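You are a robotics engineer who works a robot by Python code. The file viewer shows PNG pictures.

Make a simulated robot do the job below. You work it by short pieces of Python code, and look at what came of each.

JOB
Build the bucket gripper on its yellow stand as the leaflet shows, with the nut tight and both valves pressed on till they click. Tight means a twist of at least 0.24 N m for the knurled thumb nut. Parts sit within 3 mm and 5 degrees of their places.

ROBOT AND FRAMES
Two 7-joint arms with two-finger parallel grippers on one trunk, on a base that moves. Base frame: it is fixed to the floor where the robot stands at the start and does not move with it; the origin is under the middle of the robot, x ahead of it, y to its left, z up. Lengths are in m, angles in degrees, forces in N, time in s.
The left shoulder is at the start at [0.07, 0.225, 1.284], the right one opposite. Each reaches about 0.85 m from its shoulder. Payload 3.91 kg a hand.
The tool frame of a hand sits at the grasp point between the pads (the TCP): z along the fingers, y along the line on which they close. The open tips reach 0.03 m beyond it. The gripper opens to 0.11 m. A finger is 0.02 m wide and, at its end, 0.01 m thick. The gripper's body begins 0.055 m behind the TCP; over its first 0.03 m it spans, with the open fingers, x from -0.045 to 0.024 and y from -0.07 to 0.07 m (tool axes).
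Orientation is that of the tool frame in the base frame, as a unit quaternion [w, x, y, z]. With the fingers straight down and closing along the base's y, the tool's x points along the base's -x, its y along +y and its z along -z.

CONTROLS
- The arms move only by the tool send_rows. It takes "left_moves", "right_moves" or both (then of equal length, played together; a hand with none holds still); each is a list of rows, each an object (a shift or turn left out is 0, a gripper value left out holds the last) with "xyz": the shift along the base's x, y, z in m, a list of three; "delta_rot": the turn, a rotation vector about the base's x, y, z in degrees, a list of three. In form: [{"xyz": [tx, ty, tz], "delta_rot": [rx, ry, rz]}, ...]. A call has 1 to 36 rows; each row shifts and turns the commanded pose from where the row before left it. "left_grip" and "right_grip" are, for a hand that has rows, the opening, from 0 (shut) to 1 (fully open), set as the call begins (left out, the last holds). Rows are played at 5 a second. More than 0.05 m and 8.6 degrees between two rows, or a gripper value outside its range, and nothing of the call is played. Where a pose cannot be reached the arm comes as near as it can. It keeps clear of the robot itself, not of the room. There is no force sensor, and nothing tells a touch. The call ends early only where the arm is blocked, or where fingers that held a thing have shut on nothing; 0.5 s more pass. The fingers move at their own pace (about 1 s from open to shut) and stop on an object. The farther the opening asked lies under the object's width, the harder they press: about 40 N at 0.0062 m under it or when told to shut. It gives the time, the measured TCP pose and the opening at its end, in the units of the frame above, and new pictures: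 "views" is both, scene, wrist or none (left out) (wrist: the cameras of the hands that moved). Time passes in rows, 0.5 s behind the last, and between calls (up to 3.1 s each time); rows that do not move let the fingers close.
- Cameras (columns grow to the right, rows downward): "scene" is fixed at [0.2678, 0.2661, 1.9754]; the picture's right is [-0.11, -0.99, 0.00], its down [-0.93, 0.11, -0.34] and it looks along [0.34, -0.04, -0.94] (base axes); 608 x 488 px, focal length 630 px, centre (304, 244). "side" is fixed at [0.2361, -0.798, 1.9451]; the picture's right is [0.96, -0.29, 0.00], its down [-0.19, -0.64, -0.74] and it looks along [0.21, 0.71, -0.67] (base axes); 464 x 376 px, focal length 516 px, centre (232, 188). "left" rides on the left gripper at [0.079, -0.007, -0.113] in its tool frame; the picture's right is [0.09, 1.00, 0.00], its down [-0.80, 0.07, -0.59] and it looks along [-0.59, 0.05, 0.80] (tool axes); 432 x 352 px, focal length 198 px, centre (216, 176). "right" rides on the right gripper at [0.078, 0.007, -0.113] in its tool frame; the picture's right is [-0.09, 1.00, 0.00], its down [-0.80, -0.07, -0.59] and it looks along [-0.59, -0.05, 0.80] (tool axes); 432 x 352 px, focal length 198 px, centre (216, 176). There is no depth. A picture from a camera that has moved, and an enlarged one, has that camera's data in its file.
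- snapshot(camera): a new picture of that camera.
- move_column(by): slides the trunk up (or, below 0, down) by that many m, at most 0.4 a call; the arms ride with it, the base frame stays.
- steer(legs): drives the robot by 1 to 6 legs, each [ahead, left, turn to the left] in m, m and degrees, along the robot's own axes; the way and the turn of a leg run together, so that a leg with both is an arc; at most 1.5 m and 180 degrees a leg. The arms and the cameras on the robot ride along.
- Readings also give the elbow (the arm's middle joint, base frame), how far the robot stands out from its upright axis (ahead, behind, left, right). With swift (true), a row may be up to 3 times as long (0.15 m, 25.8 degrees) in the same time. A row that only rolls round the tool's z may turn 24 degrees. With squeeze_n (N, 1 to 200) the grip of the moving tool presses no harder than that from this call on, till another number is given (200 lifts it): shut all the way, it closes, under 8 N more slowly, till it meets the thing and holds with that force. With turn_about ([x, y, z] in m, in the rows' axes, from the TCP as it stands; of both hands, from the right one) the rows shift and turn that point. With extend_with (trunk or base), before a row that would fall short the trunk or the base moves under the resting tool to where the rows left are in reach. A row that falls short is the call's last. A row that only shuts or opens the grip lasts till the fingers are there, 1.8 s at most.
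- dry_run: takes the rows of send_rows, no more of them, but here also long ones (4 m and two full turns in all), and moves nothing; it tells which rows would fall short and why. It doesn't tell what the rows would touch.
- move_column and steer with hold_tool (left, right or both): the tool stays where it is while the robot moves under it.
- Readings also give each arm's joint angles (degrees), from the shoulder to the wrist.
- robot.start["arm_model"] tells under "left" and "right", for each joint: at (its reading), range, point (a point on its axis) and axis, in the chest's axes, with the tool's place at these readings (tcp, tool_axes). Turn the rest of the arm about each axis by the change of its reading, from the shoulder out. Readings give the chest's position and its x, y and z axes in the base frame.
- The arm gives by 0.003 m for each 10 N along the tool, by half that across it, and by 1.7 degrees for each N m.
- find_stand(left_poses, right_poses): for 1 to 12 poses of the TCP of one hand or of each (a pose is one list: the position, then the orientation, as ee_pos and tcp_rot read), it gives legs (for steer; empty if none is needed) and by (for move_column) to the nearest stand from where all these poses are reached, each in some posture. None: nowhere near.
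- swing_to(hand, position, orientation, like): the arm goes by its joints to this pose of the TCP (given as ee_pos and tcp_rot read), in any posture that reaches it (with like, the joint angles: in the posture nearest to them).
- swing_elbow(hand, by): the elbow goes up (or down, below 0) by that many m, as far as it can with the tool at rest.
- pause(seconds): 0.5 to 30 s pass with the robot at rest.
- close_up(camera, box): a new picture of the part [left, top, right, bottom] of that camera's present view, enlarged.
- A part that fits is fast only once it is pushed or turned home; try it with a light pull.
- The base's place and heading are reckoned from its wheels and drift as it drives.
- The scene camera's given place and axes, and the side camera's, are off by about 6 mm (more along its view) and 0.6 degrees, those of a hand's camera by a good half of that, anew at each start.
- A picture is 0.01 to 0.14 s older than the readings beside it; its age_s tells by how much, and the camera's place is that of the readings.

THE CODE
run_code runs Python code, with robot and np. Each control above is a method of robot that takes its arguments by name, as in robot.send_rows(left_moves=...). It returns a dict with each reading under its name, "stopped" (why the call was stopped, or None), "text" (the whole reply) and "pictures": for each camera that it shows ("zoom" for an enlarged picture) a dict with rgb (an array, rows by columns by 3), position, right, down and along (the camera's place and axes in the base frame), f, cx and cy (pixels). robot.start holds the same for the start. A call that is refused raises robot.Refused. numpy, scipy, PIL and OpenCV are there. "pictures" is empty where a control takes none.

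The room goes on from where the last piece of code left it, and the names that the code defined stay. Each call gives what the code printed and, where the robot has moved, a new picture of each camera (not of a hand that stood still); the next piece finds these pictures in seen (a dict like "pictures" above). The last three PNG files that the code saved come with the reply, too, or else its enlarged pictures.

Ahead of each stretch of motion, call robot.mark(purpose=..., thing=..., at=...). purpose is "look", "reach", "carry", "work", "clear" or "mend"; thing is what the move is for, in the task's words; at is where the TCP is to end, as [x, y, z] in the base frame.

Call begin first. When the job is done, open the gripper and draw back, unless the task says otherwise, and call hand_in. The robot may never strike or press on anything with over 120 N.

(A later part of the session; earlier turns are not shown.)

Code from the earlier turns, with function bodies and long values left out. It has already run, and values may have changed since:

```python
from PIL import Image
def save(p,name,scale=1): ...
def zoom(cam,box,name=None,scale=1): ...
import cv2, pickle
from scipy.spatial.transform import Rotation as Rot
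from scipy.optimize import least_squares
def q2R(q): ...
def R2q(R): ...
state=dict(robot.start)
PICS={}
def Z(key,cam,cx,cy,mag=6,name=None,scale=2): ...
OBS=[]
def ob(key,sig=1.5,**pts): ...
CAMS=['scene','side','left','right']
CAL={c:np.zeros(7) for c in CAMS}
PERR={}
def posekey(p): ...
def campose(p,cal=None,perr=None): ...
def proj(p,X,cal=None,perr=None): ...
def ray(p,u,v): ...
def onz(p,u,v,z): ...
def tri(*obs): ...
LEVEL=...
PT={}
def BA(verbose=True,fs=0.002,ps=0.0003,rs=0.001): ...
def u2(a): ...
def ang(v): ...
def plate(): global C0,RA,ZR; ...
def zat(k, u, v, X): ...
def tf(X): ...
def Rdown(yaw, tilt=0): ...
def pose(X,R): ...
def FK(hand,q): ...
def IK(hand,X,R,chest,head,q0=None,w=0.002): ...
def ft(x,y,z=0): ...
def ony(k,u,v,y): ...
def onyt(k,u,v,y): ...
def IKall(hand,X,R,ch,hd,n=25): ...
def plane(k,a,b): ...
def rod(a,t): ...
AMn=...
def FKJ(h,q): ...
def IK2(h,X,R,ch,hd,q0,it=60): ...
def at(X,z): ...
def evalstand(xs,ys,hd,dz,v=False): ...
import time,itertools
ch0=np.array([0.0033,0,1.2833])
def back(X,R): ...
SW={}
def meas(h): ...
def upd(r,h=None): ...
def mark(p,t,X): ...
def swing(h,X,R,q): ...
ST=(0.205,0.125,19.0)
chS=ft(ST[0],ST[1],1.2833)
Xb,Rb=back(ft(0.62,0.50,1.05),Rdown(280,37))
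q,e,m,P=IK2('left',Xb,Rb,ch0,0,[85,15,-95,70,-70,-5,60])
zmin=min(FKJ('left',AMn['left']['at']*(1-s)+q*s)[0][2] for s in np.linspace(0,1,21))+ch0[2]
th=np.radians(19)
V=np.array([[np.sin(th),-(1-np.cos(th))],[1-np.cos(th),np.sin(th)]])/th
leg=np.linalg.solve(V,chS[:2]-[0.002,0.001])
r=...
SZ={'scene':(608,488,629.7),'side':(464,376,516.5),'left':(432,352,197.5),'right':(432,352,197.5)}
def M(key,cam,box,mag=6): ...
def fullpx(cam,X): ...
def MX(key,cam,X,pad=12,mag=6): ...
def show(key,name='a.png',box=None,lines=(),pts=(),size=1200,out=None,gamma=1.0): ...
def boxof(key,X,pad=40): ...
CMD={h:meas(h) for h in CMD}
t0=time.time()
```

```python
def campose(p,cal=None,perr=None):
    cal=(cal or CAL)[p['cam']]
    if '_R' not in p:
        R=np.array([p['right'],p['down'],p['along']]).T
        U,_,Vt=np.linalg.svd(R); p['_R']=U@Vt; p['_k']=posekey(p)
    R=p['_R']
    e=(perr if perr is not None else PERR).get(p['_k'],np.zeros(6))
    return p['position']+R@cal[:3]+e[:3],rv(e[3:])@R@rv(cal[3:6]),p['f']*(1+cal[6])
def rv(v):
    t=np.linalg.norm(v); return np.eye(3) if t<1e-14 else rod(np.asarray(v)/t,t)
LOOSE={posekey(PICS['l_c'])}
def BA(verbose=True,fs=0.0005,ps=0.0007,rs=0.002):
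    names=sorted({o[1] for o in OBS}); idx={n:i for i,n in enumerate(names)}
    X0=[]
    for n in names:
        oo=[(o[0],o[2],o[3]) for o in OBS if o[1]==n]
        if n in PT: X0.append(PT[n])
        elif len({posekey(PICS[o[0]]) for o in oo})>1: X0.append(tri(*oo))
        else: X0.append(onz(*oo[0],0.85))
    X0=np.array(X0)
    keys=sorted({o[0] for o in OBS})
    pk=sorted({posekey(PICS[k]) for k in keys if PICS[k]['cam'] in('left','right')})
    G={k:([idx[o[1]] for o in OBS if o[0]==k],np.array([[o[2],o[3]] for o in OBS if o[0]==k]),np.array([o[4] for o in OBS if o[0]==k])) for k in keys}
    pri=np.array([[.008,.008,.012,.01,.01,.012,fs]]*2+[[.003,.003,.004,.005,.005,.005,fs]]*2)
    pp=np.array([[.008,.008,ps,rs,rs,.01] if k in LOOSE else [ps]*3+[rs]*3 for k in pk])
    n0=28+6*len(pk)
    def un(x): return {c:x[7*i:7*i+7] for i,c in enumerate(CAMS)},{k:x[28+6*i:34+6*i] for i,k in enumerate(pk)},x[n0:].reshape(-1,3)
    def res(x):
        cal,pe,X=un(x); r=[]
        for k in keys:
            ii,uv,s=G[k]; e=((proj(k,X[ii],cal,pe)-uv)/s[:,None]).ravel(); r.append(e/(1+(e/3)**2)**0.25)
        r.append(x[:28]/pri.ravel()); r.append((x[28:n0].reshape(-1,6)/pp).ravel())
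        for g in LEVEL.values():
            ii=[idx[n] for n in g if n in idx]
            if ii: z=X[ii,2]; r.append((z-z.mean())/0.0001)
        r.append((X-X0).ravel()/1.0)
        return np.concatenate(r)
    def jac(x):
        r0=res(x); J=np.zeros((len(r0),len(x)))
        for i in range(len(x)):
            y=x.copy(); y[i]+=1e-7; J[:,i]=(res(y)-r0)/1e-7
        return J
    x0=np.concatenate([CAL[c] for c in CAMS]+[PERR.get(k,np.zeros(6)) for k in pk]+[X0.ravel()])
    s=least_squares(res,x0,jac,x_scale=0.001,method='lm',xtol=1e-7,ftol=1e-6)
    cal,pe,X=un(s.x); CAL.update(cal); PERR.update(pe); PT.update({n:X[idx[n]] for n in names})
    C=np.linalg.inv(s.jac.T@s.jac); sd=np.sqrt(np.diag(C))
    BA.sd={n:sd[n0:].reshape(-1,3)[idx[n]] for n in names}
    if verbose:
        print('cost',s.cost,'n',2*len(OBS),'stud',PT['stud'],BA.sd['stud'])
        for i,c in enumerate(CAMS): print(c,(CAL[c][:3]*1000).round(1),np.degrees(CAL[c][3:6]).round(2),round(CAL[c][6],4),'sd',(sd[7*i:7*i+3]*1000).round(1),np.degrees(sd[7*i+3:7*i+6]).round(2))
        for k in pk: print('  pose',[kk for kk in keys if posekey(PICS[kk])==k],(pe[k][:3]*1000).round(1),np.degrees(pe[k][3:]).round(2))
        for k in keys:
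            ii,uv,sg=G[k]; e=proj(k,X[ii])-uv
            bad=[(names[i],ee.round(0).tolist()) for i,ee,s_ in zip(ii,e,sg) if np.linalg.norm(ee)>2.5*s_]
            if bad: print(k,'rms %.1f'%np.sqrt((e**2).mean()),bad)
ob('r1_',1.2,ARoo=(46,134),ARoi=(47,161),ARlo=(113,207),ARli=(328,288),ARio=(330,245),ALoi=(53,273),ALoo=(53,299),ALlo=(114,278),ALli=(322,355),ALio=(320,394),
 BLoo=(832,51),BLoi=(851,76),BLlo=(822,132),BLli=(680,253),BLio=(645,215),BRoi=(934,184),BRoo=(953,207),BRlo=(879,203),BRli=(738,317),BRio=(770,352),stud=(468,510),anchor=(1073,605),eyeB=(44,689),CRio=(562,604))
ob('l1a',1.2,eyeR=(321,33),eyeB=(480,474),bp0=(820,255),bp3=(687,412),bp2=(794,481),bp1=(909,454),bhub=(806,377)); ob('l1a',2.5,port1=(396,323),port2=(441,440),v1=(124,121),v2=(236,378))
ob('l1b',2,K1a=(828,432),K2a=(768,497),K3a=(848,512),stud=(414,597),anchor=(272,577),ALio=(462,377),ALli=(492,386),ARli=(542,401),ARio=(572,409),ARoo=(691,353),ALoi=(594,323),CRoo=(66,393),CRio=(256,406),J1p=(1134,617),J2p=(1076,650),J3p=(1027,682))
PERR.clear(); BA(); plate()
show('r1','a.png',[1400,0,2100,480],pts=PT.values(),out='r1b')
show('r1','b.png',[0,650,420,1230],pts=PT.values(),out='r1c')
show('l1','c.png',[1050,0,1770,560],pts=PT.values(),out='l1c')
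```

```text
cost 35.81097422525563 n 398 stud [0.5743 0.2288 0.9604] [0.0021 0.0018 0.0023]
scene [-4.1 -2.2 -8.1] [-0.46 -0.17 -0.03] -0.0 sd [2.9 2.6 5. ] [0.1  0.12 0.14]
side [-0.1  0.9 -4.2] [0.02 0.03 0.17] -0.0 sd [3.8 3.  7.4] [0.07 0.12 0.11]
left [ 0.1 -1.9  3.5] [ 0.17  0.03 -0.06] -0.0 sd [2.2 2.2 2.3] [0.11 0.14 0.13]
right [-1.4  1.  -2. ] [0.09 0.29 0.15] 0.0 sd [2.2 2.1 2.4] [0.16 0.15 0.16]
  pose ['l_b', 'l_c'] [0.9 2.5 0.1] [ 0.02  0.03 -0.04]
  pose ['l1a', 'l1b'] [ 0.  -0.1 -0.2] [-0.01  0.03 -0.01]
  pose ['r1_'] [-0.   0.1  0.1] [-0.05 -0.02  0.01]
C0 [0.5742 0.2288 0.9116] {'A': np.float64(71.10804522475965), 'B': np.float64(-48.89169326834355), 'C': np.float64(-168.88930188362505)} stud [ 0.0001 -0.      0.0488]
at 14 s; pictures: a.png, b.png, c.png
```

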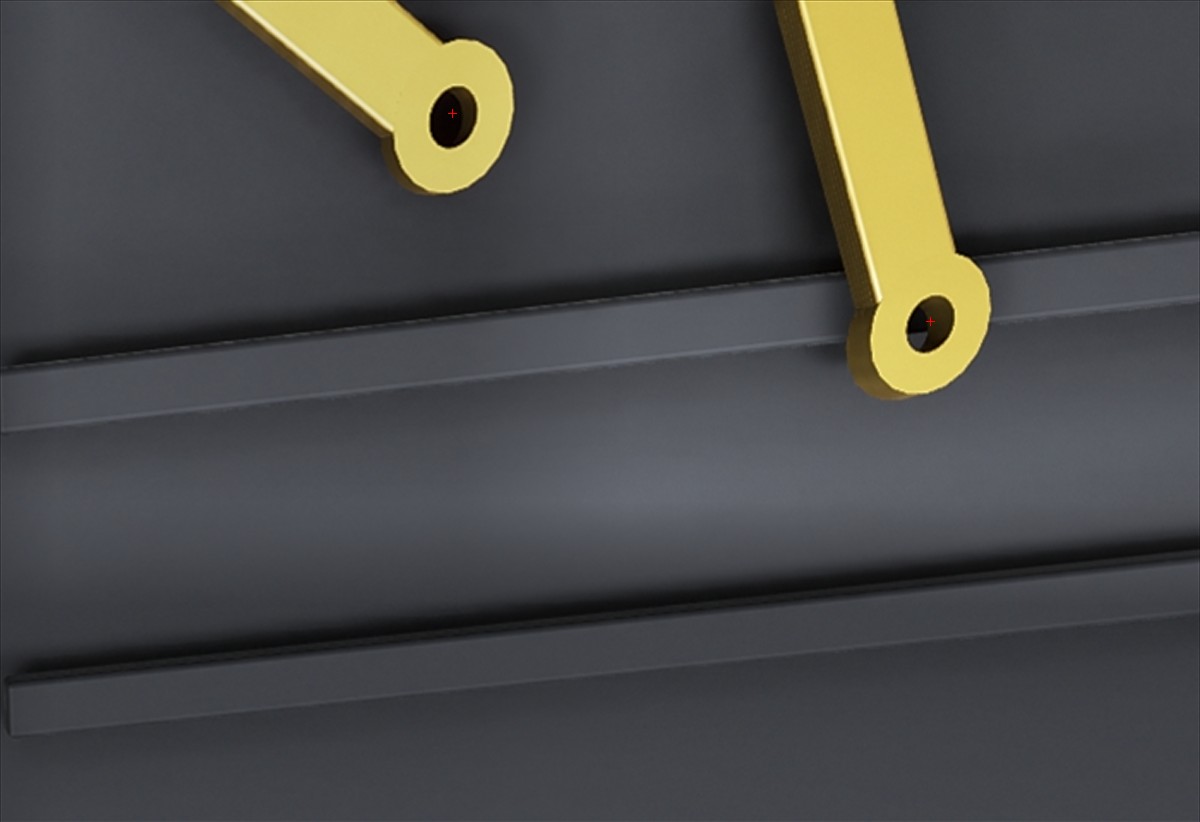

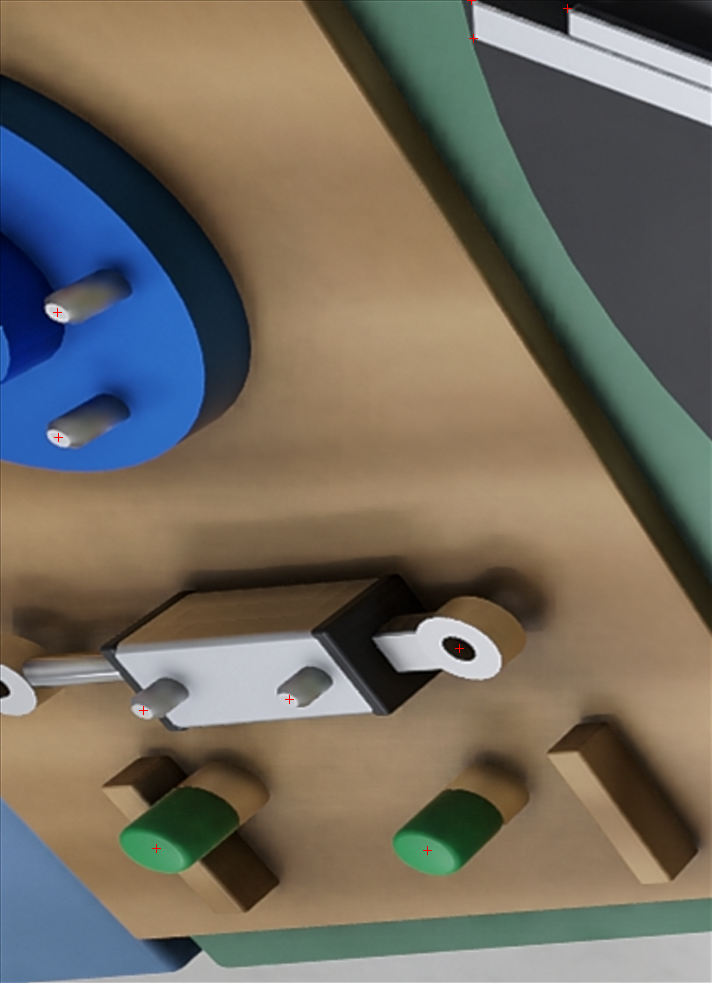

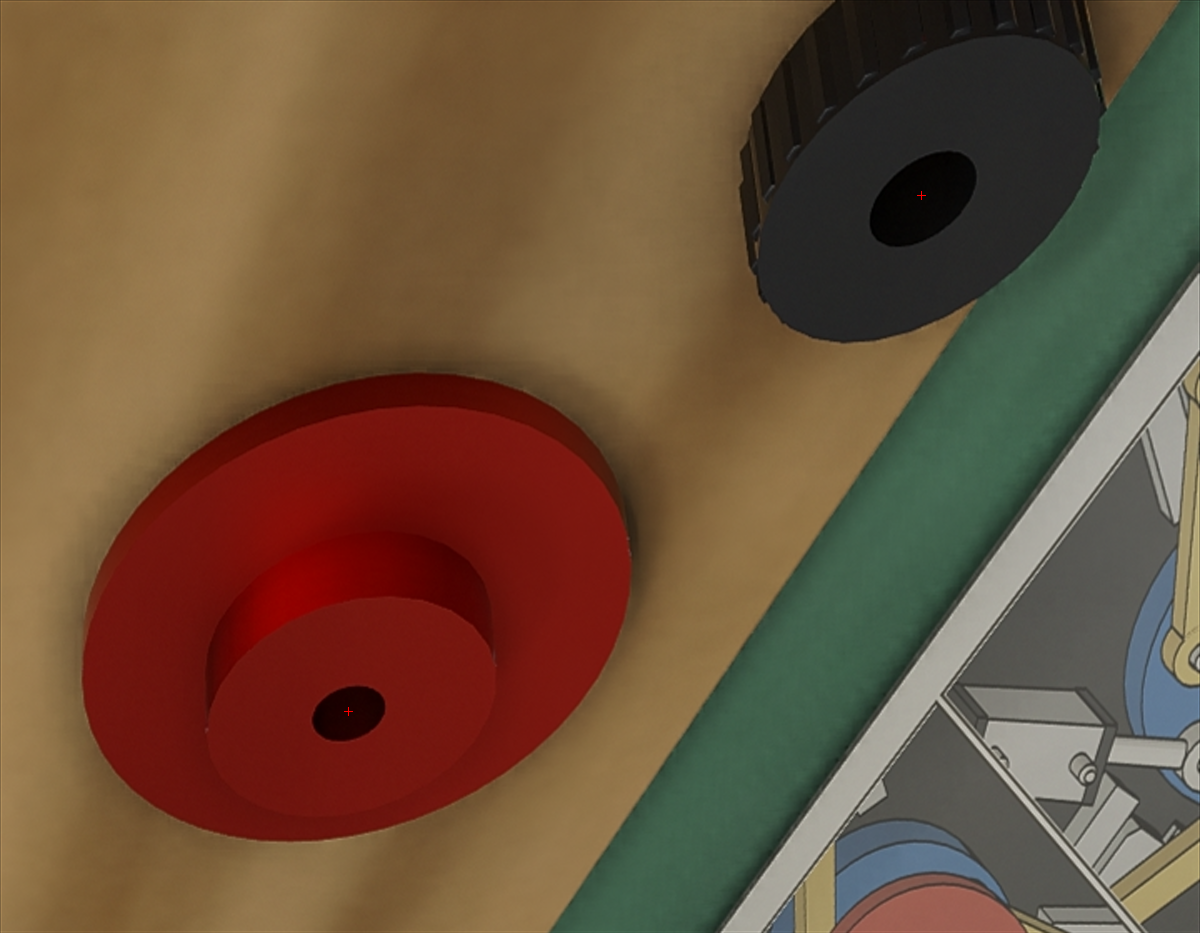

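```python
ob('r1b',2,K1b=(453,117),K2b=(930,323)); ob('l1c',2,red=(349,713),nut=(923,199)); ob('r1c',2,bp2=(57,313),bp3=(58,438),port1=(143,711),port2=(288,700))
def tool2w(h,P,pose=None):
    X,R=pose or meas(h); return np.asarray(P)@R.T+X
fing=[np.array([[.01,s*.055,-.02],[.01,s*.055,.03],[-.01,s*.055,.03],[-.01,s*.055,-.02]]) for s in (-1,1)]
show('r1','a.png',[600,720,2050,1230],lines=[[tool2w('right',f) for f in fing]],out='rf',size=1500)
show('l1','b.png',[150,720,1600,1200],lines=[[tool2w('left',f) for f in fing]],out='lf',size=1500)
for h,k in (('right','r1'),('left','l1'),('right','0right'),('left','0left')):
    X,R=(meas(h) if k[0]!='0' else (np.array(robot.start[h+'_ee_pos']),q2R(robot.start[h+'_tcp_rot']))); p=PICS[k]; campose(p)
    print(h,R.T@(p['position']-X),(R.T@p['_R']).T.ravel())
```

```text
right [ 0.0798  0.0069 -0.1113] [-0.0861  0.9963  0.0016 -0.8007 -0.0683 -0.5952 -0.5929 -0.0525  0.8036]
left [ 0.079  -0.0074 -0.1151] [ 0.0881  0.9961 -0.0001 -0.8016  0.0708 -0.5936 -0.5913  0.0524  0.8048]
right [ 0.0785  0.008  -0.1121] [-0.0889  0.996  -0.002  -0.8013 -0.0727 -0.5938 -0.5916 -0.0511  0.8046]
left [ 0.0778 -0.0087 -0.1144] [ 0.0891  0.996   0.0012 -0.8019  0.0724 -0.5931 -0.5908  0.0519  0.8052]
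at 14 s; pictures: a.png, b.png
```

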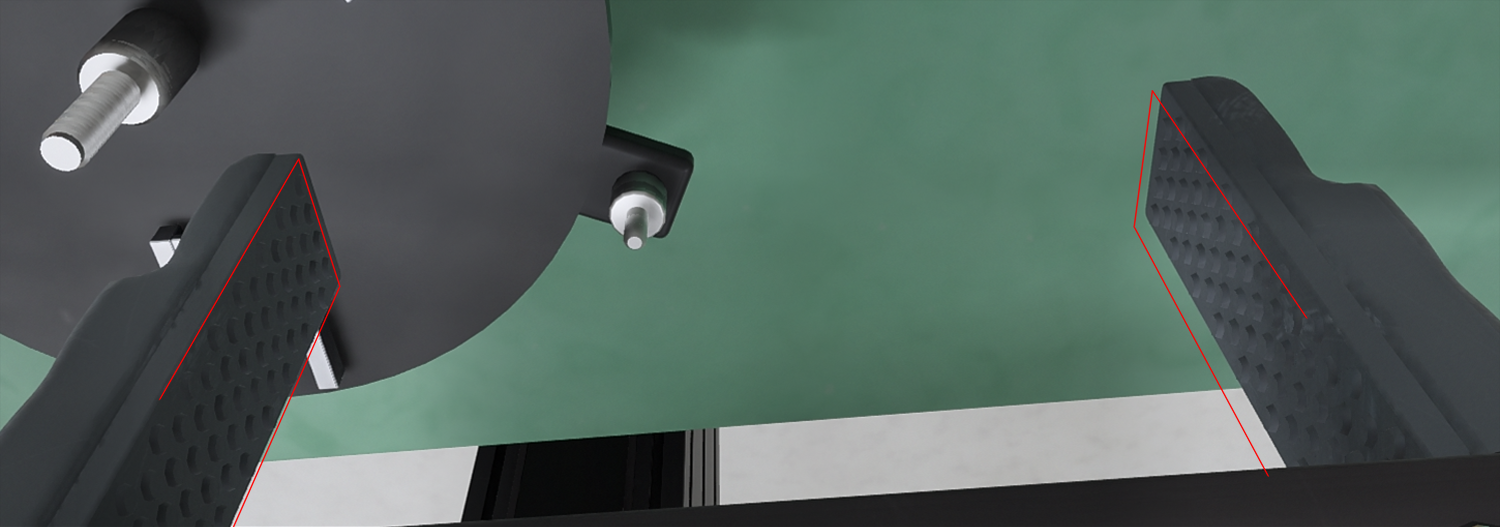

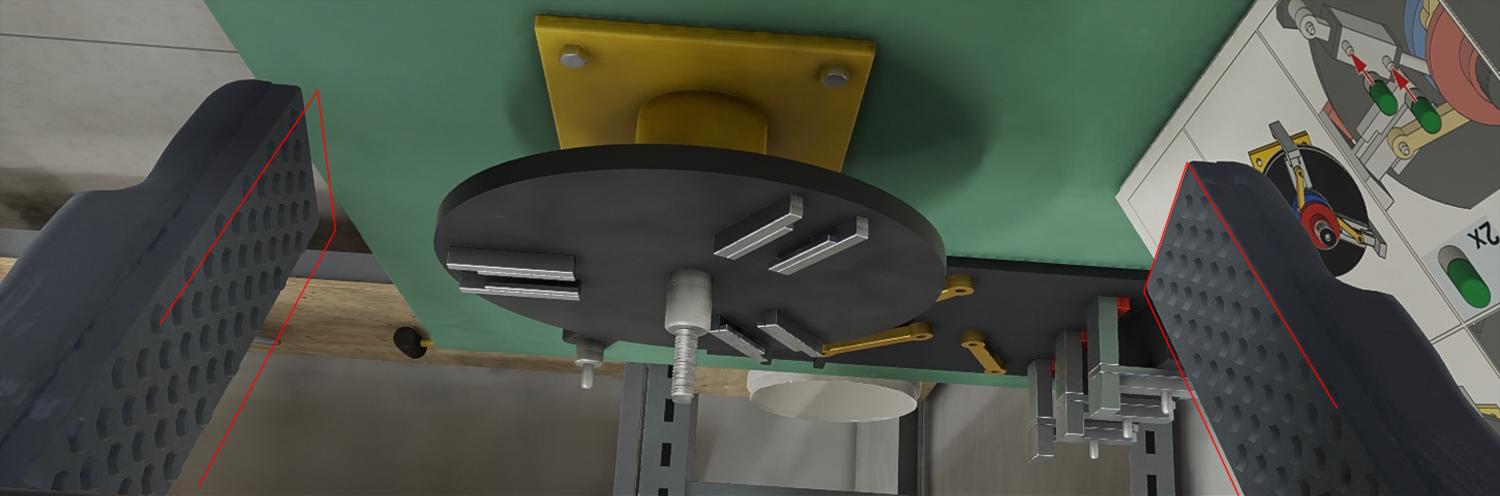

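```python
from scipy.spatial.transform import Slerp
from scipy.ndimage import gaussian_filter1d
BA(False); plate()
LOG={'left':[],'right':[]}
def rawcam(p):
    campose(p); return np.array(p['position']),p['_R']
for h in LOG:
    LOG[h].append(((np.array(robot.start[h+'_ee_pos']),q2R(robot.start[h+'_tcp_rot'])),rawcam(PICS['0'+h])))
    LOG[h].append((meas(h),rawcam(PICS[h[0]+'1'])))
MNT={'left':[np.array([0.079,-0.007,-0.113]),None],'right':[np.array([0.078,0.007,-0.113]),None]}
def mount(h):
    P=np.array([R.T@(o-X) for (X,R),(o,Rc) in LOG[h]]); Rm=Rot.from_matrix([R.T@Rc for (X,R),(o,Rc) in LOG[h]])
    return P.mean(0),Rm.mean().as_matrix(),P.std(0),np.degrees((Rm*Rm.mean().inv()).as_rotvec().std(0))
for h in MNT: MNT[h][1]=mount(h)[1]
def toolof(p):
    if isinstance(p,str): p=PICS[p]
    o,Rc=rawcam(p); t,Rm=MNT[p['cam']]; R=Rc@Rm.T; return o-R@t,R
def snap(h):
    p=dict(robot.snapshot(camera=h)['pictures'][h]); p['cam']=h; p['scale']=1; return p
def now(h): return toolof(snap(h))
CMD={h:now(h) for h in CMD}
def path(h,wps,v=0.04,w=8.0,blend=0.015,nmin=2,ramp=2.5):
    P=[CMD[h]]+[(np.array(X,float),R) for X,R in wps]
    seg=[max(np.linalg.norm(b[0]-a[0])/v,np.degrees(Rot.from_matrix(b[1]@a[1].T).magnitude())/w,1e-4) for a,b in zip(P,P[1:])]
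    T=np.r_[0,np.cumsum(seg)]; N=600; s=np.linspace(0,T[-1],N)
    X=np.array([np.interp(s,T,[p[0][i] for p in P]) for i in range(3)]).T
    Q=Slerp(T,Rot.from_matrix([p[1] for p in P]))(s).as_quat()
    for i in range(1,N):
        if Q[i]@Q[i-1]<0: Q[i]*=-1
    if len(P)>2 and blend>0:
        sg=min(blend/v/T[-1]*N,N/8); k=int(4*sg)+1
        def sm(A):
            B=np.vstack([2*A[0]-A[k:0:-1],A,2*A[-1]-A[-2:-k-2:-1]]); return gaussian_filter1d(B,sg,axis=0)[k:-k]
        X=sm(X);Q=sm(Q)
    n=nmin
    while True:
        sp=np.minimum(1,np.minimum(np.arange(n)+0.7,n-np.arange(n)-0.3)/ramp)
        if sp.sum()>=T[-1]: break
        n+=1
    ii=np.round(np.cumsum(sp)/sp.sum()*(N-1)).astype(int)
    out=[(X[i],Rot.from_quat(Q[i]).as_matrix()) for i in ii]; out[-1]=P[-1]
    return out
def torows(h,poses):
    rows=[]; a=CMD[h]
    for b in poses:
        rows.append({'xyz':[float(x) for x in b[0]-a[0]],'delta_rot':[float(x) for x in np.degrees(Rot.from_matrix(b[1]@a[1].T).as_rotvec())]}); a=b
    return rows
def report(h):
    p=snap(h); LOG[h].append((meas(h),rawcam(p))); X,R=toolof(p)
    print('   cam-tcp',X,'err mm',((X-CMD[h][0])*1000).round(2),'deg',np.degrees(Rot.from_matrix(R@CMD[h][1].T).as_rotvec()).round(2))
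def play(P,grip={},**kw):
    n=max(len(p) for p in P.values()); a={}
    for h in P:
        P[h]=P[h]+[P[h][-1]]*(n-len(P[h])); a[h+'_moves']=torows(h,P[h])
        if grip.get(h) is not None: a[h+'_grip']=float(min(1,grip[h]/0.11))
    r=robot.send_rows(**a,**kw)
    for h in P: CMD[h]=P[h][-1]
    for h in P: upd(r,h); report(h)
    ex=[k for k in r if k not in robot.start]
    if ex: print({k:r[k] for k in ex})
    return r
def move(h,wps,grip=None,sq=None,**kw):
    return play({h:path(h,wps,**kw)},{h:grip},**({'squeeze_n':sq} if sq else {}))
def dry(h,wps,**kw):
    rows=torows(h,path(h,wps,**kw)); r=robot.dry_run(**{h+'_moves':rows}); print(len(rows),'rows:',r['text']); return r
def grip(h,o,sq=None): return play({h:[CMD[h]]},{h:o},**({'squeeze_n':sq} if sq else {}))
JB={i:np.mean([PT['J%d%s'%(i,s)] for s in ['il','ir','or','ol']],0) for i in (1,2,3)}
JA={i:ang(PT['J%dp'%i]-JB[i]) for i in JB}; print(JB,JA)
wp=[(JB[1]+[0,0,0.055],Rdown(JA[1]+180))]
r=dry('right',wp)
```

```text
C0 [0.5742 0.229  0.9116] {'A': np.float64(71.11432872179459), 'B': np.float64(-48.887403467724646), 'C': np.float64(-168.8899710198876)} stud [ 0.0001 -0.      0.0488]
{1: array([0.8649, 0.0767, 0.8988]), 2: array([0.8783, 0.0079, 0.8988]), 3: array([ 0.892 , -0.0609,  0.8988])} {1: np.float64(11.531198456107184), 2: np.float64(11.396251708245343), 3: np.float64(11.369250293731048)}
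9 rows: every row is in reach
at 14 s; pictures: scene, side
```

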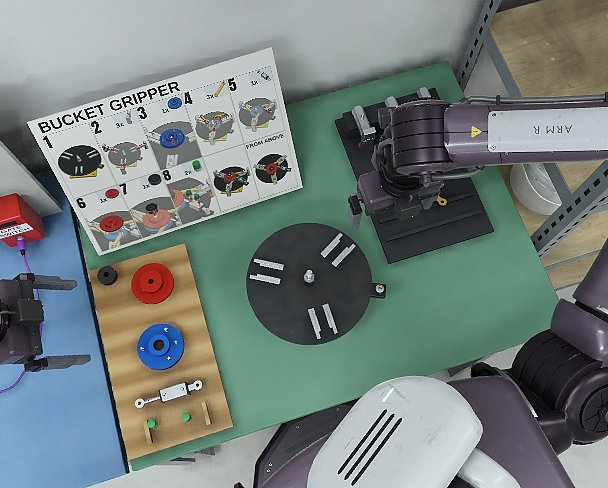

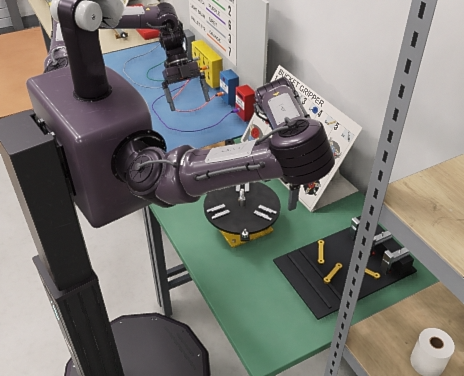

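```python
mark('reach','first jaw',JB[1]+[0,0,0.008])
move('right',[(JB[1]+[-0.02,-0.004,0.085],Rdown(191.3)),(JB[1]+[0,0,0.05],Rdown(191.3))],grip=0.045)
M('r2','right',[110,0,432,205])
show('r2','a.png',[100,0,1300,1230],pts=PT.values(),out='r2a',size=1400)
show('r2','b.png',[900,0,1932,900],pts=PT.values(),out='r2b')
```

```text
right t 16.0 [0.866  0.0765 0.9499] err mm [ 1.1 -0.2  1.1] deg [ 0.01 -0.11  0.18] open 0.0446 q [98.0, 27.0, -127.0, 53.0, -66.0, 25.0, -53.0] elbow [ 0.59 -0.17  1.31] chest [0.1808, 0.1652, 1.2845]
   cam-tcp [0.8661 0.0766 0.9501] err mm [ 1.21 -0.12  1.33] deg [ 0.11 -0.27  0.05]
{"right joints allow a turn about the tool's z of": [240.0, -130.0]}
at 16 s; pictures: scene, right, side, a.png, b.png
```

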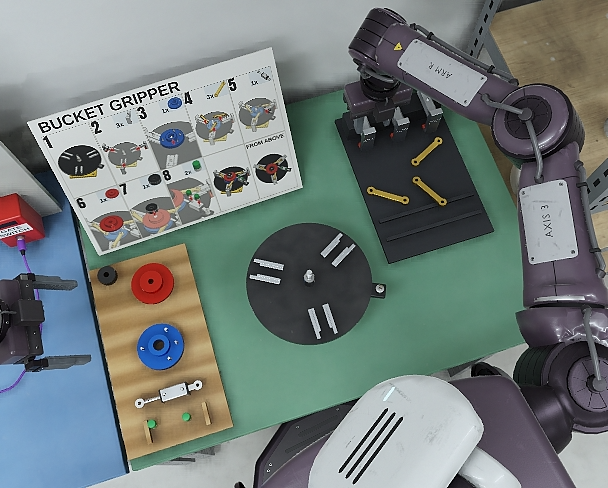

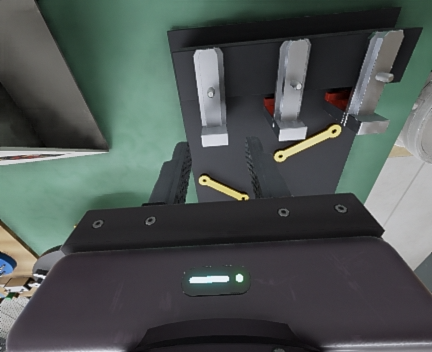

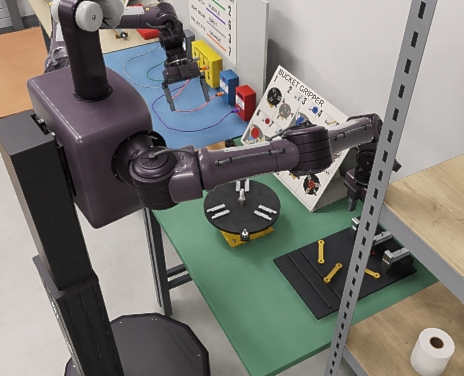

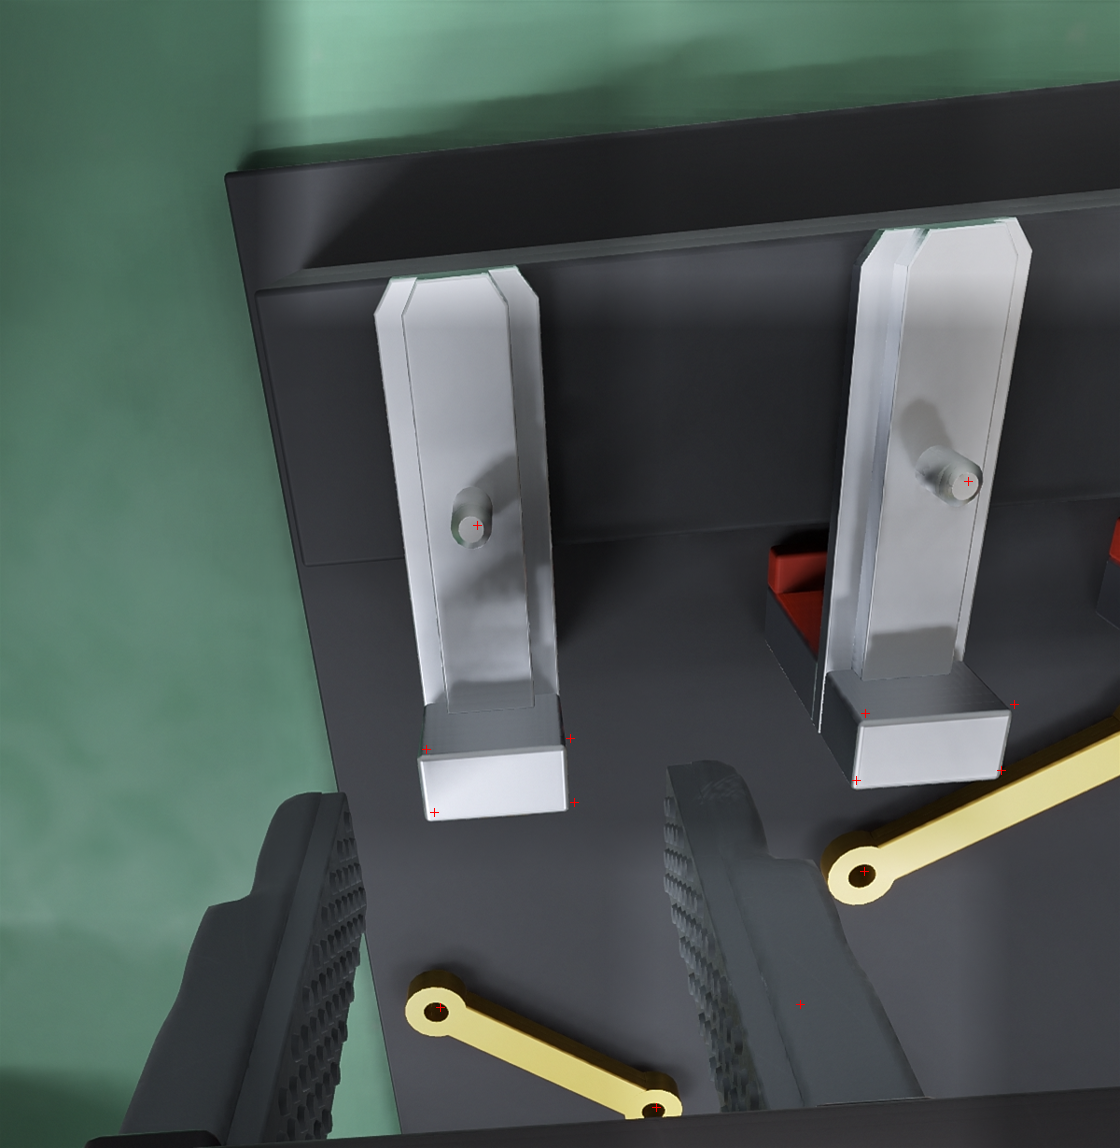

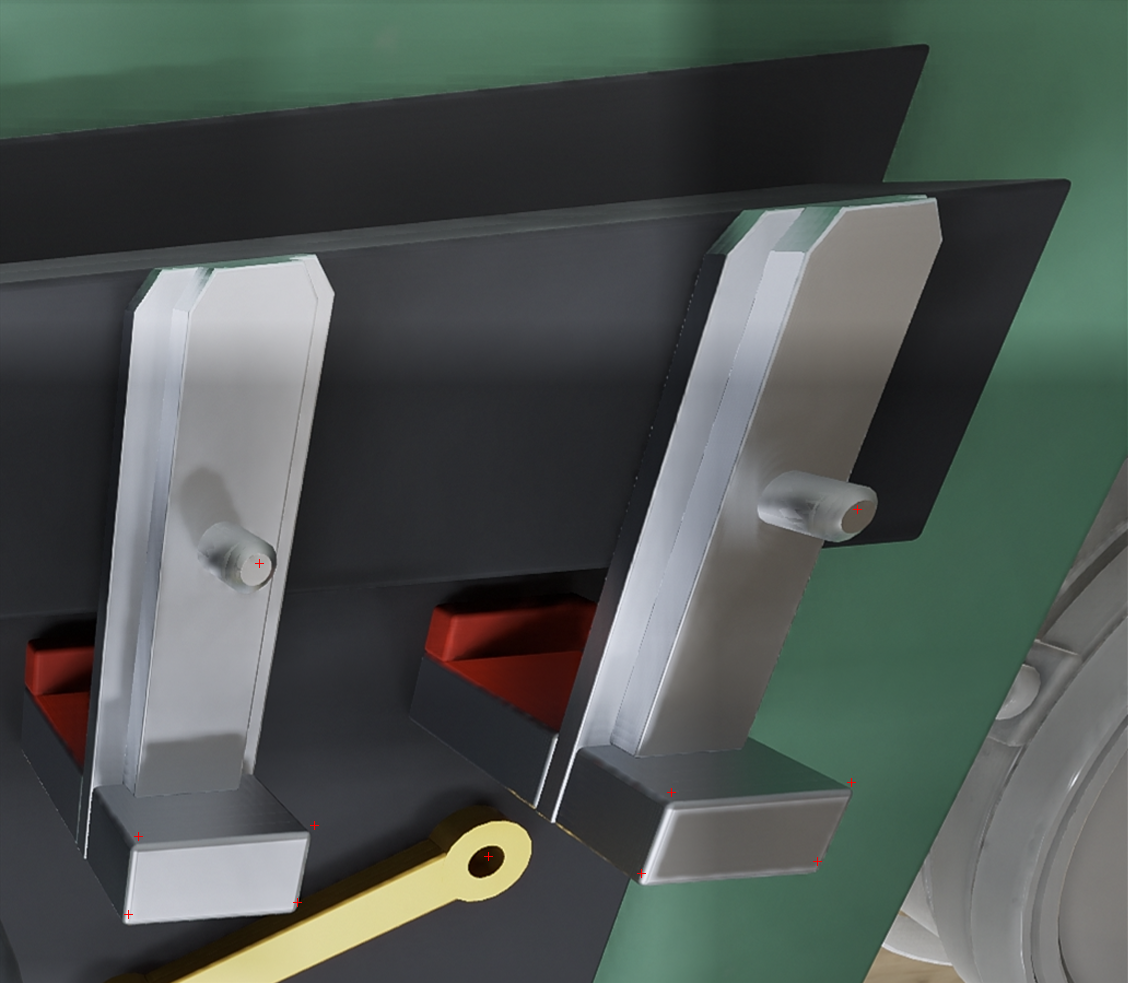

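```python
ob('r2a',1.2,J1p=(471,529),J2p=(964,486),K1a=(436,1012),K3a=(862,875),K1b=(653,1111))
ob('r2a',2,J1il=(418,756),J1ir=(565,746),J1or=(568,811),J1ol=(427,821),J2il=(858,720),J2ir=(1010,710),J2or=(999,778),J2ol=(851,789))
ob('r2b',2,J3p=(857,517)); ob('r2b',3,J3il=(667,802),J3ir=(852,788),J3or=(816,872),J3ol=(640,885))
ob('r2a',2,J1n1=(417,280),J1n2=(488,274),J1n3=(402,316),J1n4=(507,305),J1f1=(391,279),J1f2=(516,266),J1f3=(375,315),J1f4=(539,299),J2n1=(929,229),J2n2=(1005,221),J2n3=(908,265),J2f3=(861,265),J2f1=(885,230))
ob('s_j',2,J1n1=(100,351),J1n2=(156,337),J1n3=(95,381),J1n4=(181,356),J1f1=(74,382),J1f3=(67,405),J2n1=(496,241),J2n2=(551,226),J2n3=(490,270),J2f1=(467,271),J2f3=(459,294))
LEVEL['rib']=['J1n1','J1n2','J1n3','J1n4','J2n1','J2n2','J2n3']; LEVEL['fl']=['J1f1','J1f2','J1f3','J1f4','J2f1','J2f3']
BA(); plate()
JB={i:np.mean([PT['J%d%s'%(i,s)] for s in ['il','ir','or','ol']],0) for i in (1,2,3)}
JA={i:ang(PT['J%dp'%i]-JB[i]) for i in JB}; print(JB,JA)
for n in sorted(PT):
    if n[0]=='J':
        i=int(n[1]); v=PT[n]-PT['J%dp'%i]; print(n,(np.array([v@u2(RA['A']-60),v@u2(RA['A']+30),v[2]])*1000).round(1))
print('jaw lines',PT['J3p'],zat('d_j',636,598,PT['J3or']),zat('d_j',632,613,PT['J3or']),zat('d_j',586,768,PT['J3or']),zat('r2b',553,822,PT['J3il']),zat('r2b',535,808,PT['J3il']),zat('r2b',411,718,PT['J3il']))
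print('plate top',ZR,zat('d_c',493,250,PT['ALio']),zat('l_c',737,603,PT['ALio']),zat('l1b',594,293,PT['ALoi']),zat('l1b',691,324,PT['ARoo']),'lip',zat('l1b',631,348,PT['ARlo']))
```

```text
cost 45.60087402415925 n 498 stud [0.5744 0.2295 0.9611] [0.002  0.0016 0.0022]
scene [-4.9 -2.  -6.1] [-0.44 -0.16 -0.08] -0.0 sd [2.4 2.4 3.8] [0.08 0.09 0.12]
side [ 0.5  0.2 -0.3] [0.03 0.01 0.11] -0.0 sd [3.4 2.8 5. ] [0.06 0.11 0.1 ]
left [-0.1 -1.8  4. ] [ 0.14  0.07 -0.09] -0.0 sd [2.2 2.1 2. ] [0.1  0.13 0.13]
right [-2.3  1.2 -1.7] [0.14 0.34 0.08] 0.0 sd [1.9 2.1 2.3] [0.12 0.12 0.13]
  pose ['l_b', 'l_c'] [1.2 2.8 0.2] [ 0.02  0.03 -0.03]
  pose ['l1a', 'l1b', 'l1c'] [ 0.  -0.2 -0.3] [-0.02  0.03  0.  ]
  pose ['r1_', 'r1b', 'r1c'] [0.  0.4 0.5] [-0.05 -0.04 -0.01]
  pose ['r2a', 'r2b'] [-0.  -0.3 -0.5] [0.   0.01 0.03]
C0 [0.5744 0.2295 0.9124] {'A': np.float64(71.16503409123735), 'B': np.float64(-48.831058973967785), 'C': np.float64(-168.83602010812356)} stud [ 0.     -0.      0.0487]
{1: array([0.8641, 0.0781, 0.9   ]), 2: array([0.8777, 0.0095, 0.9   ]), 3: array([ 0.8914, -0.0592,  0.9   ])} {1: np.float64(11.328765805379604), 2: np.float64(11.265304836574554), 3: np.float64(11.34456751398253)}
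J1f1 [ 30.    9.  -20.6]
J1f2 [ 30.1  -9.  -20.6]
J1f3 [ 25.9  11.8 -20.6]
J1f4 [ 25.8 -12.1 -20.6]
J1il [-33.2  11.6   2.4]
J1ir [-33.3 -11.8   2.4]
J1n1 [ 30.1   4.9 -14.1]
J1n2 [ 30.   -5.  -14.1]
J1n3 [ 25.7   7.5 -14.1]
J1n4 [ 25.9  -7.5 -14.1]
J1ol [-44.7  11.6   2.4]
J1or [-44.8 -11.8   2.4]
J1p [0. 0. 0.]
J2f1 [ 30.1   8.9 -20.6]
J2f3 [ 26.2  11.8 -20.6]
J2il [-33.   11.8   2.4]
J2ir [-33.4 -11.8   2.4]
J2n1 [ 30.1   4.7 -14.1]
J2n2 [ 30.2  -5.3 -14.1]
J2n3 [ 26.    7.1 -14.1]
J2ol [-44.8  11.7   2.4]
J2or [-44.8 -11.9   2.4]
J2p [0. 0. 0.]
J3il [-33.   11.7   2.4]
J3ir [-33.4 -11.8   2.4]
J3ol [-44.6  11.6   2.4]
J3or [-44.8 -12.    2.4]
J3p [0. 0. 0.]
jaw lines [ 0.9296 -0.0515  0.8976] (np.float64(0.8767), array([0.7, 0.2])) (np.float64(0.8727), array([0.1, 0. ])) (np.float64(0.8292), array([-2.3, -0.7])) (np.float64(0.8823), array([ 40.5, -66. ])) (np.float64(0.8772), array([ 39.2, -63.9])) (np.float64(0.8359), array([ 32.9, -53.7]))
plate top 0.9124299715025853 (np.float64(0.9053), array([1.3, 0. ])) (np.float64(0.9049), array([-1.2, -0.2])) (np.float64(0.9044), array([0.5, 0. ])) (np.float64(0.9042), array([0.5, 0. ])) lip (np.float64(0.9098), array([0.5, 0. ]))
at 16 s; pictures: none, as the robot has not moved
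```

```python
import inspect
FOBS=[('rf',.1099,-1,1,(301,153)),('rf',.1099,-1,-1,(343,279)),('rf',.1099,1,1,(1163,82)),('rf',.1099,1,-1,(1145,213)),
('r2a',.0446,-1,1,(345,793)),('r2a',.0446,1,1,(668,766)),('r2a',.0446,-1,-1,(367,908)),('r2a',.0446,1,-1,(664,883)),
('lf',.1099,-1,1,(301,85)),('lf',.1099,-1,-1,(319,222)),('lf',.1099,1,1,(1189,162)),('lf',.1099,1,-1,(1145,290))]
def fres(cal,fp):
    r=[]
    for k,o,sy,sx,uv in FOBS:
        X=tool2w(None,[sx*(0.01+fp[0]),sy*(o/2+fp[1]),0.03+fp[2]],toolof(k)); r.append((proj(k,X,cal,{})-uv)/2.5)
    r.append(fp/np.array([.0005,.0003,.0004])); return np.concatenate(r)
def BA(verbose=True,fs=0.0005,ps=0.0006,rs=0.0015):
    names=sorted({o[1] for o in OBS}); idx={n:i for i,n in enumerate(names)}
    X0=[]
    for n in names:
        oo=[(o[0],o[2],o[3]) for o in OBS if o[1]==n]
        if n in PT: X0.append(PT[n])
        elif len({posekey(PICS[o[0]]) for o in oo})>1: X0.append(tri(*oo))
        else: X0.append(onz(*oo[0],0.85))
    X0=np.array(X0)
    keys=sorted({o[0] for o in OBS})
    pk=sorted({posekey(PICS[k]) for k in keys if PICS[k]['cam'] in('left','right')})
    G={k:([idx[o[1]] for o in OBS if o[0]==k],np.array([[o[2],o[3]] for o in OBS if o[0]==k]),np.array([o[4] for o in OBS if o[0]==k])) for k in keys}
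    pri=np.array([[.008,.008,.012,.01,.01,.012,fs]]*2+[[.003,.003,.004,.005,.005,.005,fs]]*2)
    pp=np.array([[.008,.008,ps,rs,rs,.01] if k in LOOSE else [ps]*3+[rs]*3 for k in pk])
    n1=28+6*len(pk); n0=n1+3
    def un(x): return {c:x[7*i:7*i+7] for i,c in enumerate(CAMS)},{k:x[28+6*i:34+6*i] for i,k in enumerate(pk)},x[n0:].reshape(-1,3)
    def res(x):
        cal,pe,X=un(x); r=[fres(cal,x[n1:n0])]
        for k in keys:
            ii,uv,s=G[k]; e=((proj(k,X[ii],cal,pe)-uv)/s[:,None]).ravel(); r.append(e/(1+(e/3)**2)**0.25)
        r.append(x[:28]/pri.ravel()); r.append((x[28:n1].reshape(-1,6)/pp).ravel())
        for g in LEVEL.values():
            ii=[idx[n] for n in g if n in idx]
            if ii: z=X[ii,2]; r.append((z-z.mean())/0.0001)
        r.append((X-X0).ravel()/1.0)
        return np.concatenate(r)
    def jac(x):
        r0=res(x); J=np.zeros((len(r0),len(x)))
        for i in range(len(x)):
            y=x.copy(); y[i]+=1e-7; J[:,i]=(res(y)-r0)/1e-7
        return J
    x0=np.concatenate([CAL[c] for c in CAMS]+[PERR.get(k,np.zeros(6)) for k in pk]+[np.zeros(3),X0.ravel()])
    s=least_squares(res,x0,jac,x_scale=0.001,method='lm',xtol=1e-7,ftol=1e-6)
    cal,pe,X=un(s.x); CAL.update(cal); PERR.update(pe); PT.update({n:X[idx[n]] for n in names})
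    C=np.linalg.inv(s.jac.T@s.jac); sd=np.sqrt(np.diag(C))
    BA.sd={n:sd[n0:].reshape(-1,3)[idx[n]] for n in names}
    if verbose:
        print('cost',s.cost,'n',2*len(OBS),'stud',PT['stud'],BA.sd['stud'],'fp',s.x[n1:n0]*1000,'fres',(fres(cal,s.x[n1:n0])*2.5).round(0))
        for i,c in enumerate(CAMS): print(c,(CAL[c][:3]*1000).round(1),np.degrees(CAL[c][3:6]).round(2),round(CAL[c][6],4),'sd',(sd[7*i:7*i+3]*1000).round(1),np.degrees(sd[7*i+3:7*i+6]).round(2))
        for k in pk: print('  pose',[kk for kk in keys if posekey(PICS[kk])==k],(pe[k][:3]*1000).round(1),np.degrees(pe[k][3:]).round(2))
        for k in keys:
            ii,uv,sg=G[k]; e=proj(k,X[ii])-uv
            bad=[(names[i],ee.round(0).tolist()) for i,ee,s_ in zip(ii,e,sg) if np.linalg.norm(ee)>2.5*s_]
            if bad: print(k,'rms %.1f'%np.sqrt((e**2).mean()),bad)
BA(); plate()
JB={i:np.mean([PT['J%d%s'%(i,s)] for s in ['il','ir','or','ol']],0) for i in (1,2,3)}
JA={i:ang(PT['J%dp'%i]-JB[i]) for i in JB}; print(JB,JA)
def truetool(k):
    p=PICS[k] if isinstance(k,str) else k
    o,Rc,_=campose(p); t,Rm=MNT[p['cam']]; c=CAL[p['cam']]; R=Rc@(Rm@rv(c[3:6])).T; return o-R@(t+Rm@c[:3]),R
print(truetool('r2')[0],CMD['right'][0])
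```

```text
cost 52.83929042367545 n 498 stud [0.5753 0.2298 0.9612] [0.0005 0.0005 0.0007] fp [-0.2759  0.4632 -0.0694] fres [ 1. -0. -1. -2. -1.  1. -1.  3.  2. -1. -3. -0.  1. -2.  1.  0. -1.  1. -0.  2.  0. -1.  1. -1. -1.  4. -0.]
scene [-4.6 -3.5 -5. ] [-0.48 -0.2  -0.08] -0.0 sd [1.8 1.6 1.8] [0.08 0.08 0.07]
side [2.2 0.5 1.3] [ 0.06 -0.03  0.14] -0.0 sd [1.9 1.7 2.4] [0.06 0.07 0.07]
left [ 0.5 -0.6  4.2] [ 0.18  0.09 -0.15] -0.0 sd [0.3 0.4 0.8] [0.08 0.1  0.09]
right [-2.7  0.  -1.6] [0.13 0.32 0.1 ] -0.0 sd [0.3 0.4 0.8] [0.11 0.09 0.08]
  pose ['l_b', 'l_c'] [ 1.4  2.6 -0.1] [ 0.02  0.04 -0.11]
  pose ['l1a', 'l1b', 'l1c'] [ 0.1 -0.  -0.7] [ 0.01 -0.01 -0.01]
  pose ['r1_', 'r1b', 'r1c'] [0.1 0.2 0.9] [-0.01 -0.01  0.03]
  pose ['r2a', 'r2b'] [-0.2 -0.3 -0.1] [-0.    0.03  0.03]
C0 [0.5752 0.2299 0.9126] {'A': np.float64(71.17402095705584), 'B': np.float64(-48.83060237992277), 'C': np.float64(-168.82748681648695)} stud [ 0.0001 -0.      0.0486]
{1: array([0.8648, 0.0786, 0.8998]), 2: array([0.8783, 0.0101, 0.8998]), 3: array([ 0.892 , -0.0585,  0.8998])} {1: np.float64(11.320289209037394), 2: np.float64(11.272267749035716), 3: np.float64(11.352417948110629)}
[0.8658 0.0763 0.95  ] [0.8649 0.0767 0.9488]
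at 16 s; pictures: none, as the robot has not moved
```

```python
CMD['right']=(CMD['right'][0]+[0.0008,-0.0003,0.0011],CMD['right'][1])
G=JB[1]+[0,0,0.0058]
mark('reach','first jaw',G)
move('right',[(G,Rdown(191.25))],v=0.025)
grip('right',0,35)
M('r3','right',[140,0,330,205]); show('r3','a.png',pts=PT.values())
```

```text
right t 17.2 [0.8648 0.0798 0.9048] err mm [ 0.   1.2 -0.8] deg [ 0.02 -0.23  0.23] open 0.0446 q [90.0, 25.0, -123.0, 48.0, -64.0, 22.0, -55.0] elbow [ 0.6  -0.16  1.28] chest [0.1817, 0.1646, 1.2839]
   cam-tcp [0.8656 0.0795 0.9043] err mm [ 0.82  0.94 -1.34] deg [ 0.05 -0.38  0.  ]
{"right joints allow a turn about the tool's z of": [250.0, -130.0]}
right t 19.7 [0.8643 0.0799 0.9048] err mm [-0.5  1.3 -0.8] deg [-0.34 -0.03  0.23] open 0.0235 q [90.0, 25.0, -124.0, 48.0, -64.0, 22.0, -55.0] elbow [ 0.59 -0.17  1.28] chest [0.1818, 0.1646, 1.2838]
   cam-tcp [0.8658 0.0802 0.9037] err mm [ 1.02  1.54 -1.88] deg [-0.26 -0.08  0.07]
{"right joints allow a turn about the tool's z of": [250.0, -130.0]}
at 20 s; pictures: scene, right, side, a.png
```

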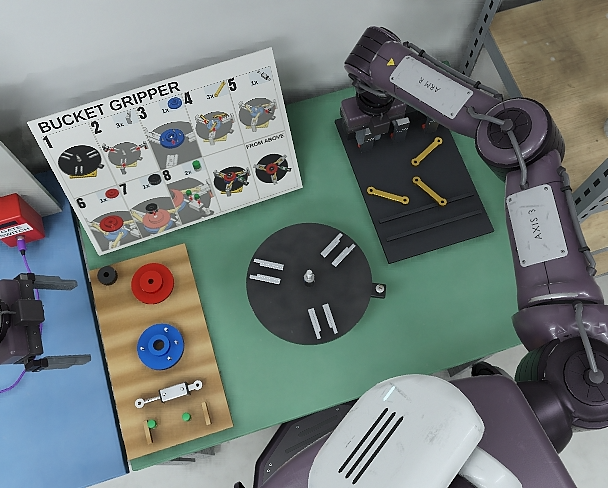

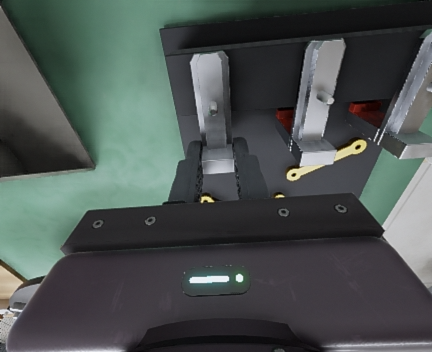

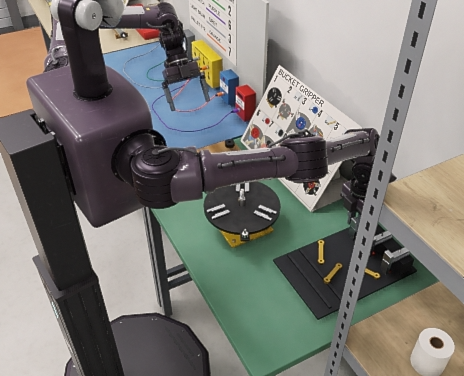

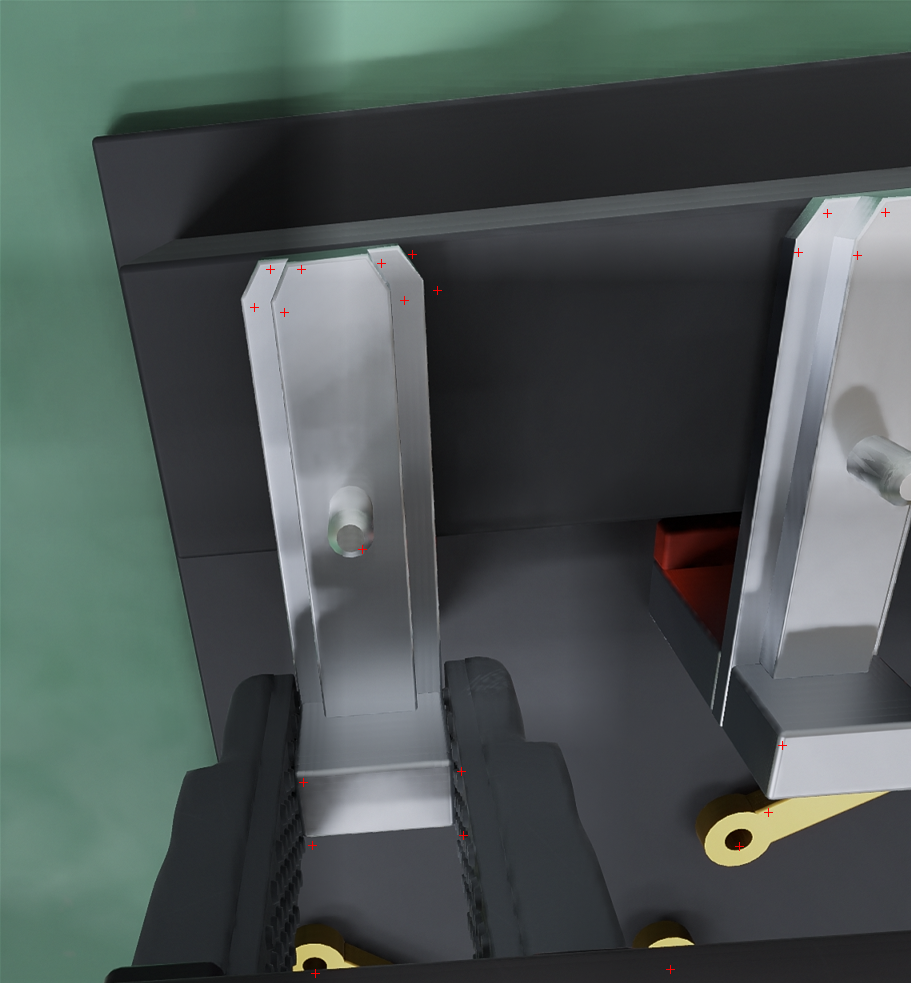

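```python
ZP=ZR-0.0078
H=at(C0+u2(RA['A'])*0.177,ZP+0.008+0.032)
X0=CMD['right'][0]
wp=[(X0+[0,0,0.045],Rdown(191.25)),(at(X0*0.75+H*0.25,1.0),Rdown(160)),(at(X0*0.05+H*0.95,0.995),Rdown(76)),(H+[0,0,0.02],Rdown(RA['A'])),(H,Rdown(RA['A']))]
r=dry('right',wp)
if 'every row is in reach' in r['text']:
    mark('carry','first jaw',H); move('right',wp)
    M('r4','right',[100,0,340,205]); show('r4','a.png',pts=[PT[n] for n in LEVEL['rail']])
    MX('l4','left',[H-[0,0,0.08],C0,C0+u2(RA['A'])*0.11],10); show('l4','b.png')
    MX('s4','scene',[H-[0,0,0.03],C0],15); show('s4','c.png')
```

```text
20 rows: every row is in reach
STOPPED stopped in row 8 (right hand): the held thing left the tool; the commanded pose is now the measured one
t: 21.6
left_ee_pos: [0.5141, 0.6118, 1.0505]
left_tcp_rot: [0.244, 0.609, 0.727, -0.204]
left_opening: 0.1099
left_joint angles: [110.5, 68.9, -118.0, 90.8, -71.0, 43.0, 16.3]
left_elbow: [0.1904, 0.695, 1.3185]
right_ee_pos: [0.7886, 0.1835, 0.9999]
right_tcp_rot: [0.003, 0.969, -0.246, 0.003]
right_opening: 0.0134
right_joint angles: [102.8, 24.4, -117.0, 71.4, -73.1, 17.3, 4.4]
right_elbow: [0.6098, -0.0382, 1.3376]
right joints allow a turn about the tool's z of: [170.0, -190.0]
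trunk travel left (down, up): [-0.779, 0.161]
robot x, y, heading: [0.1747, 0.162, 18.8]
stands out: [0.658, 0.265, 0.569, 0.411]
chest position: [0.1809, 0.1656, 1.2834]
chest axes: [[0.9459, 0.3244, -0.0047], [-0.3244, 0.9459, -0.0017], [0.0039, 0.0031, 1.0]]
stopped in row 8 (right hand): the held thing left the tool; the commanded pose is now the measured one
right t 21.6 [0.7886 0.1835 0.9999] err mm [ 156.3 -213.9   55.1] deg [-0.52  0.09 80.34] open 0.0134 q [103.0, 24.0, -117.0, 71.0, -73.0, 17.0, 4.0] elbow [ 0.59 -0.16  1.34] chest [0.1809, 0.1656, 1.2834]
   cam-tcp [0.7902 0.1816 1.0006] err mm [ 157.85 -215.85   55.78] deg [-0.57  0.18 80.25]
{"right joints allow a turn about the tool's z of": [170.0, -190.0], 'stopped in row 8 (right hand)': 'the held thing left the tool; the commanded pose is now the measured one'}
at 22 s; pictures: scene, right, side, a.png, b.png, c.png
```

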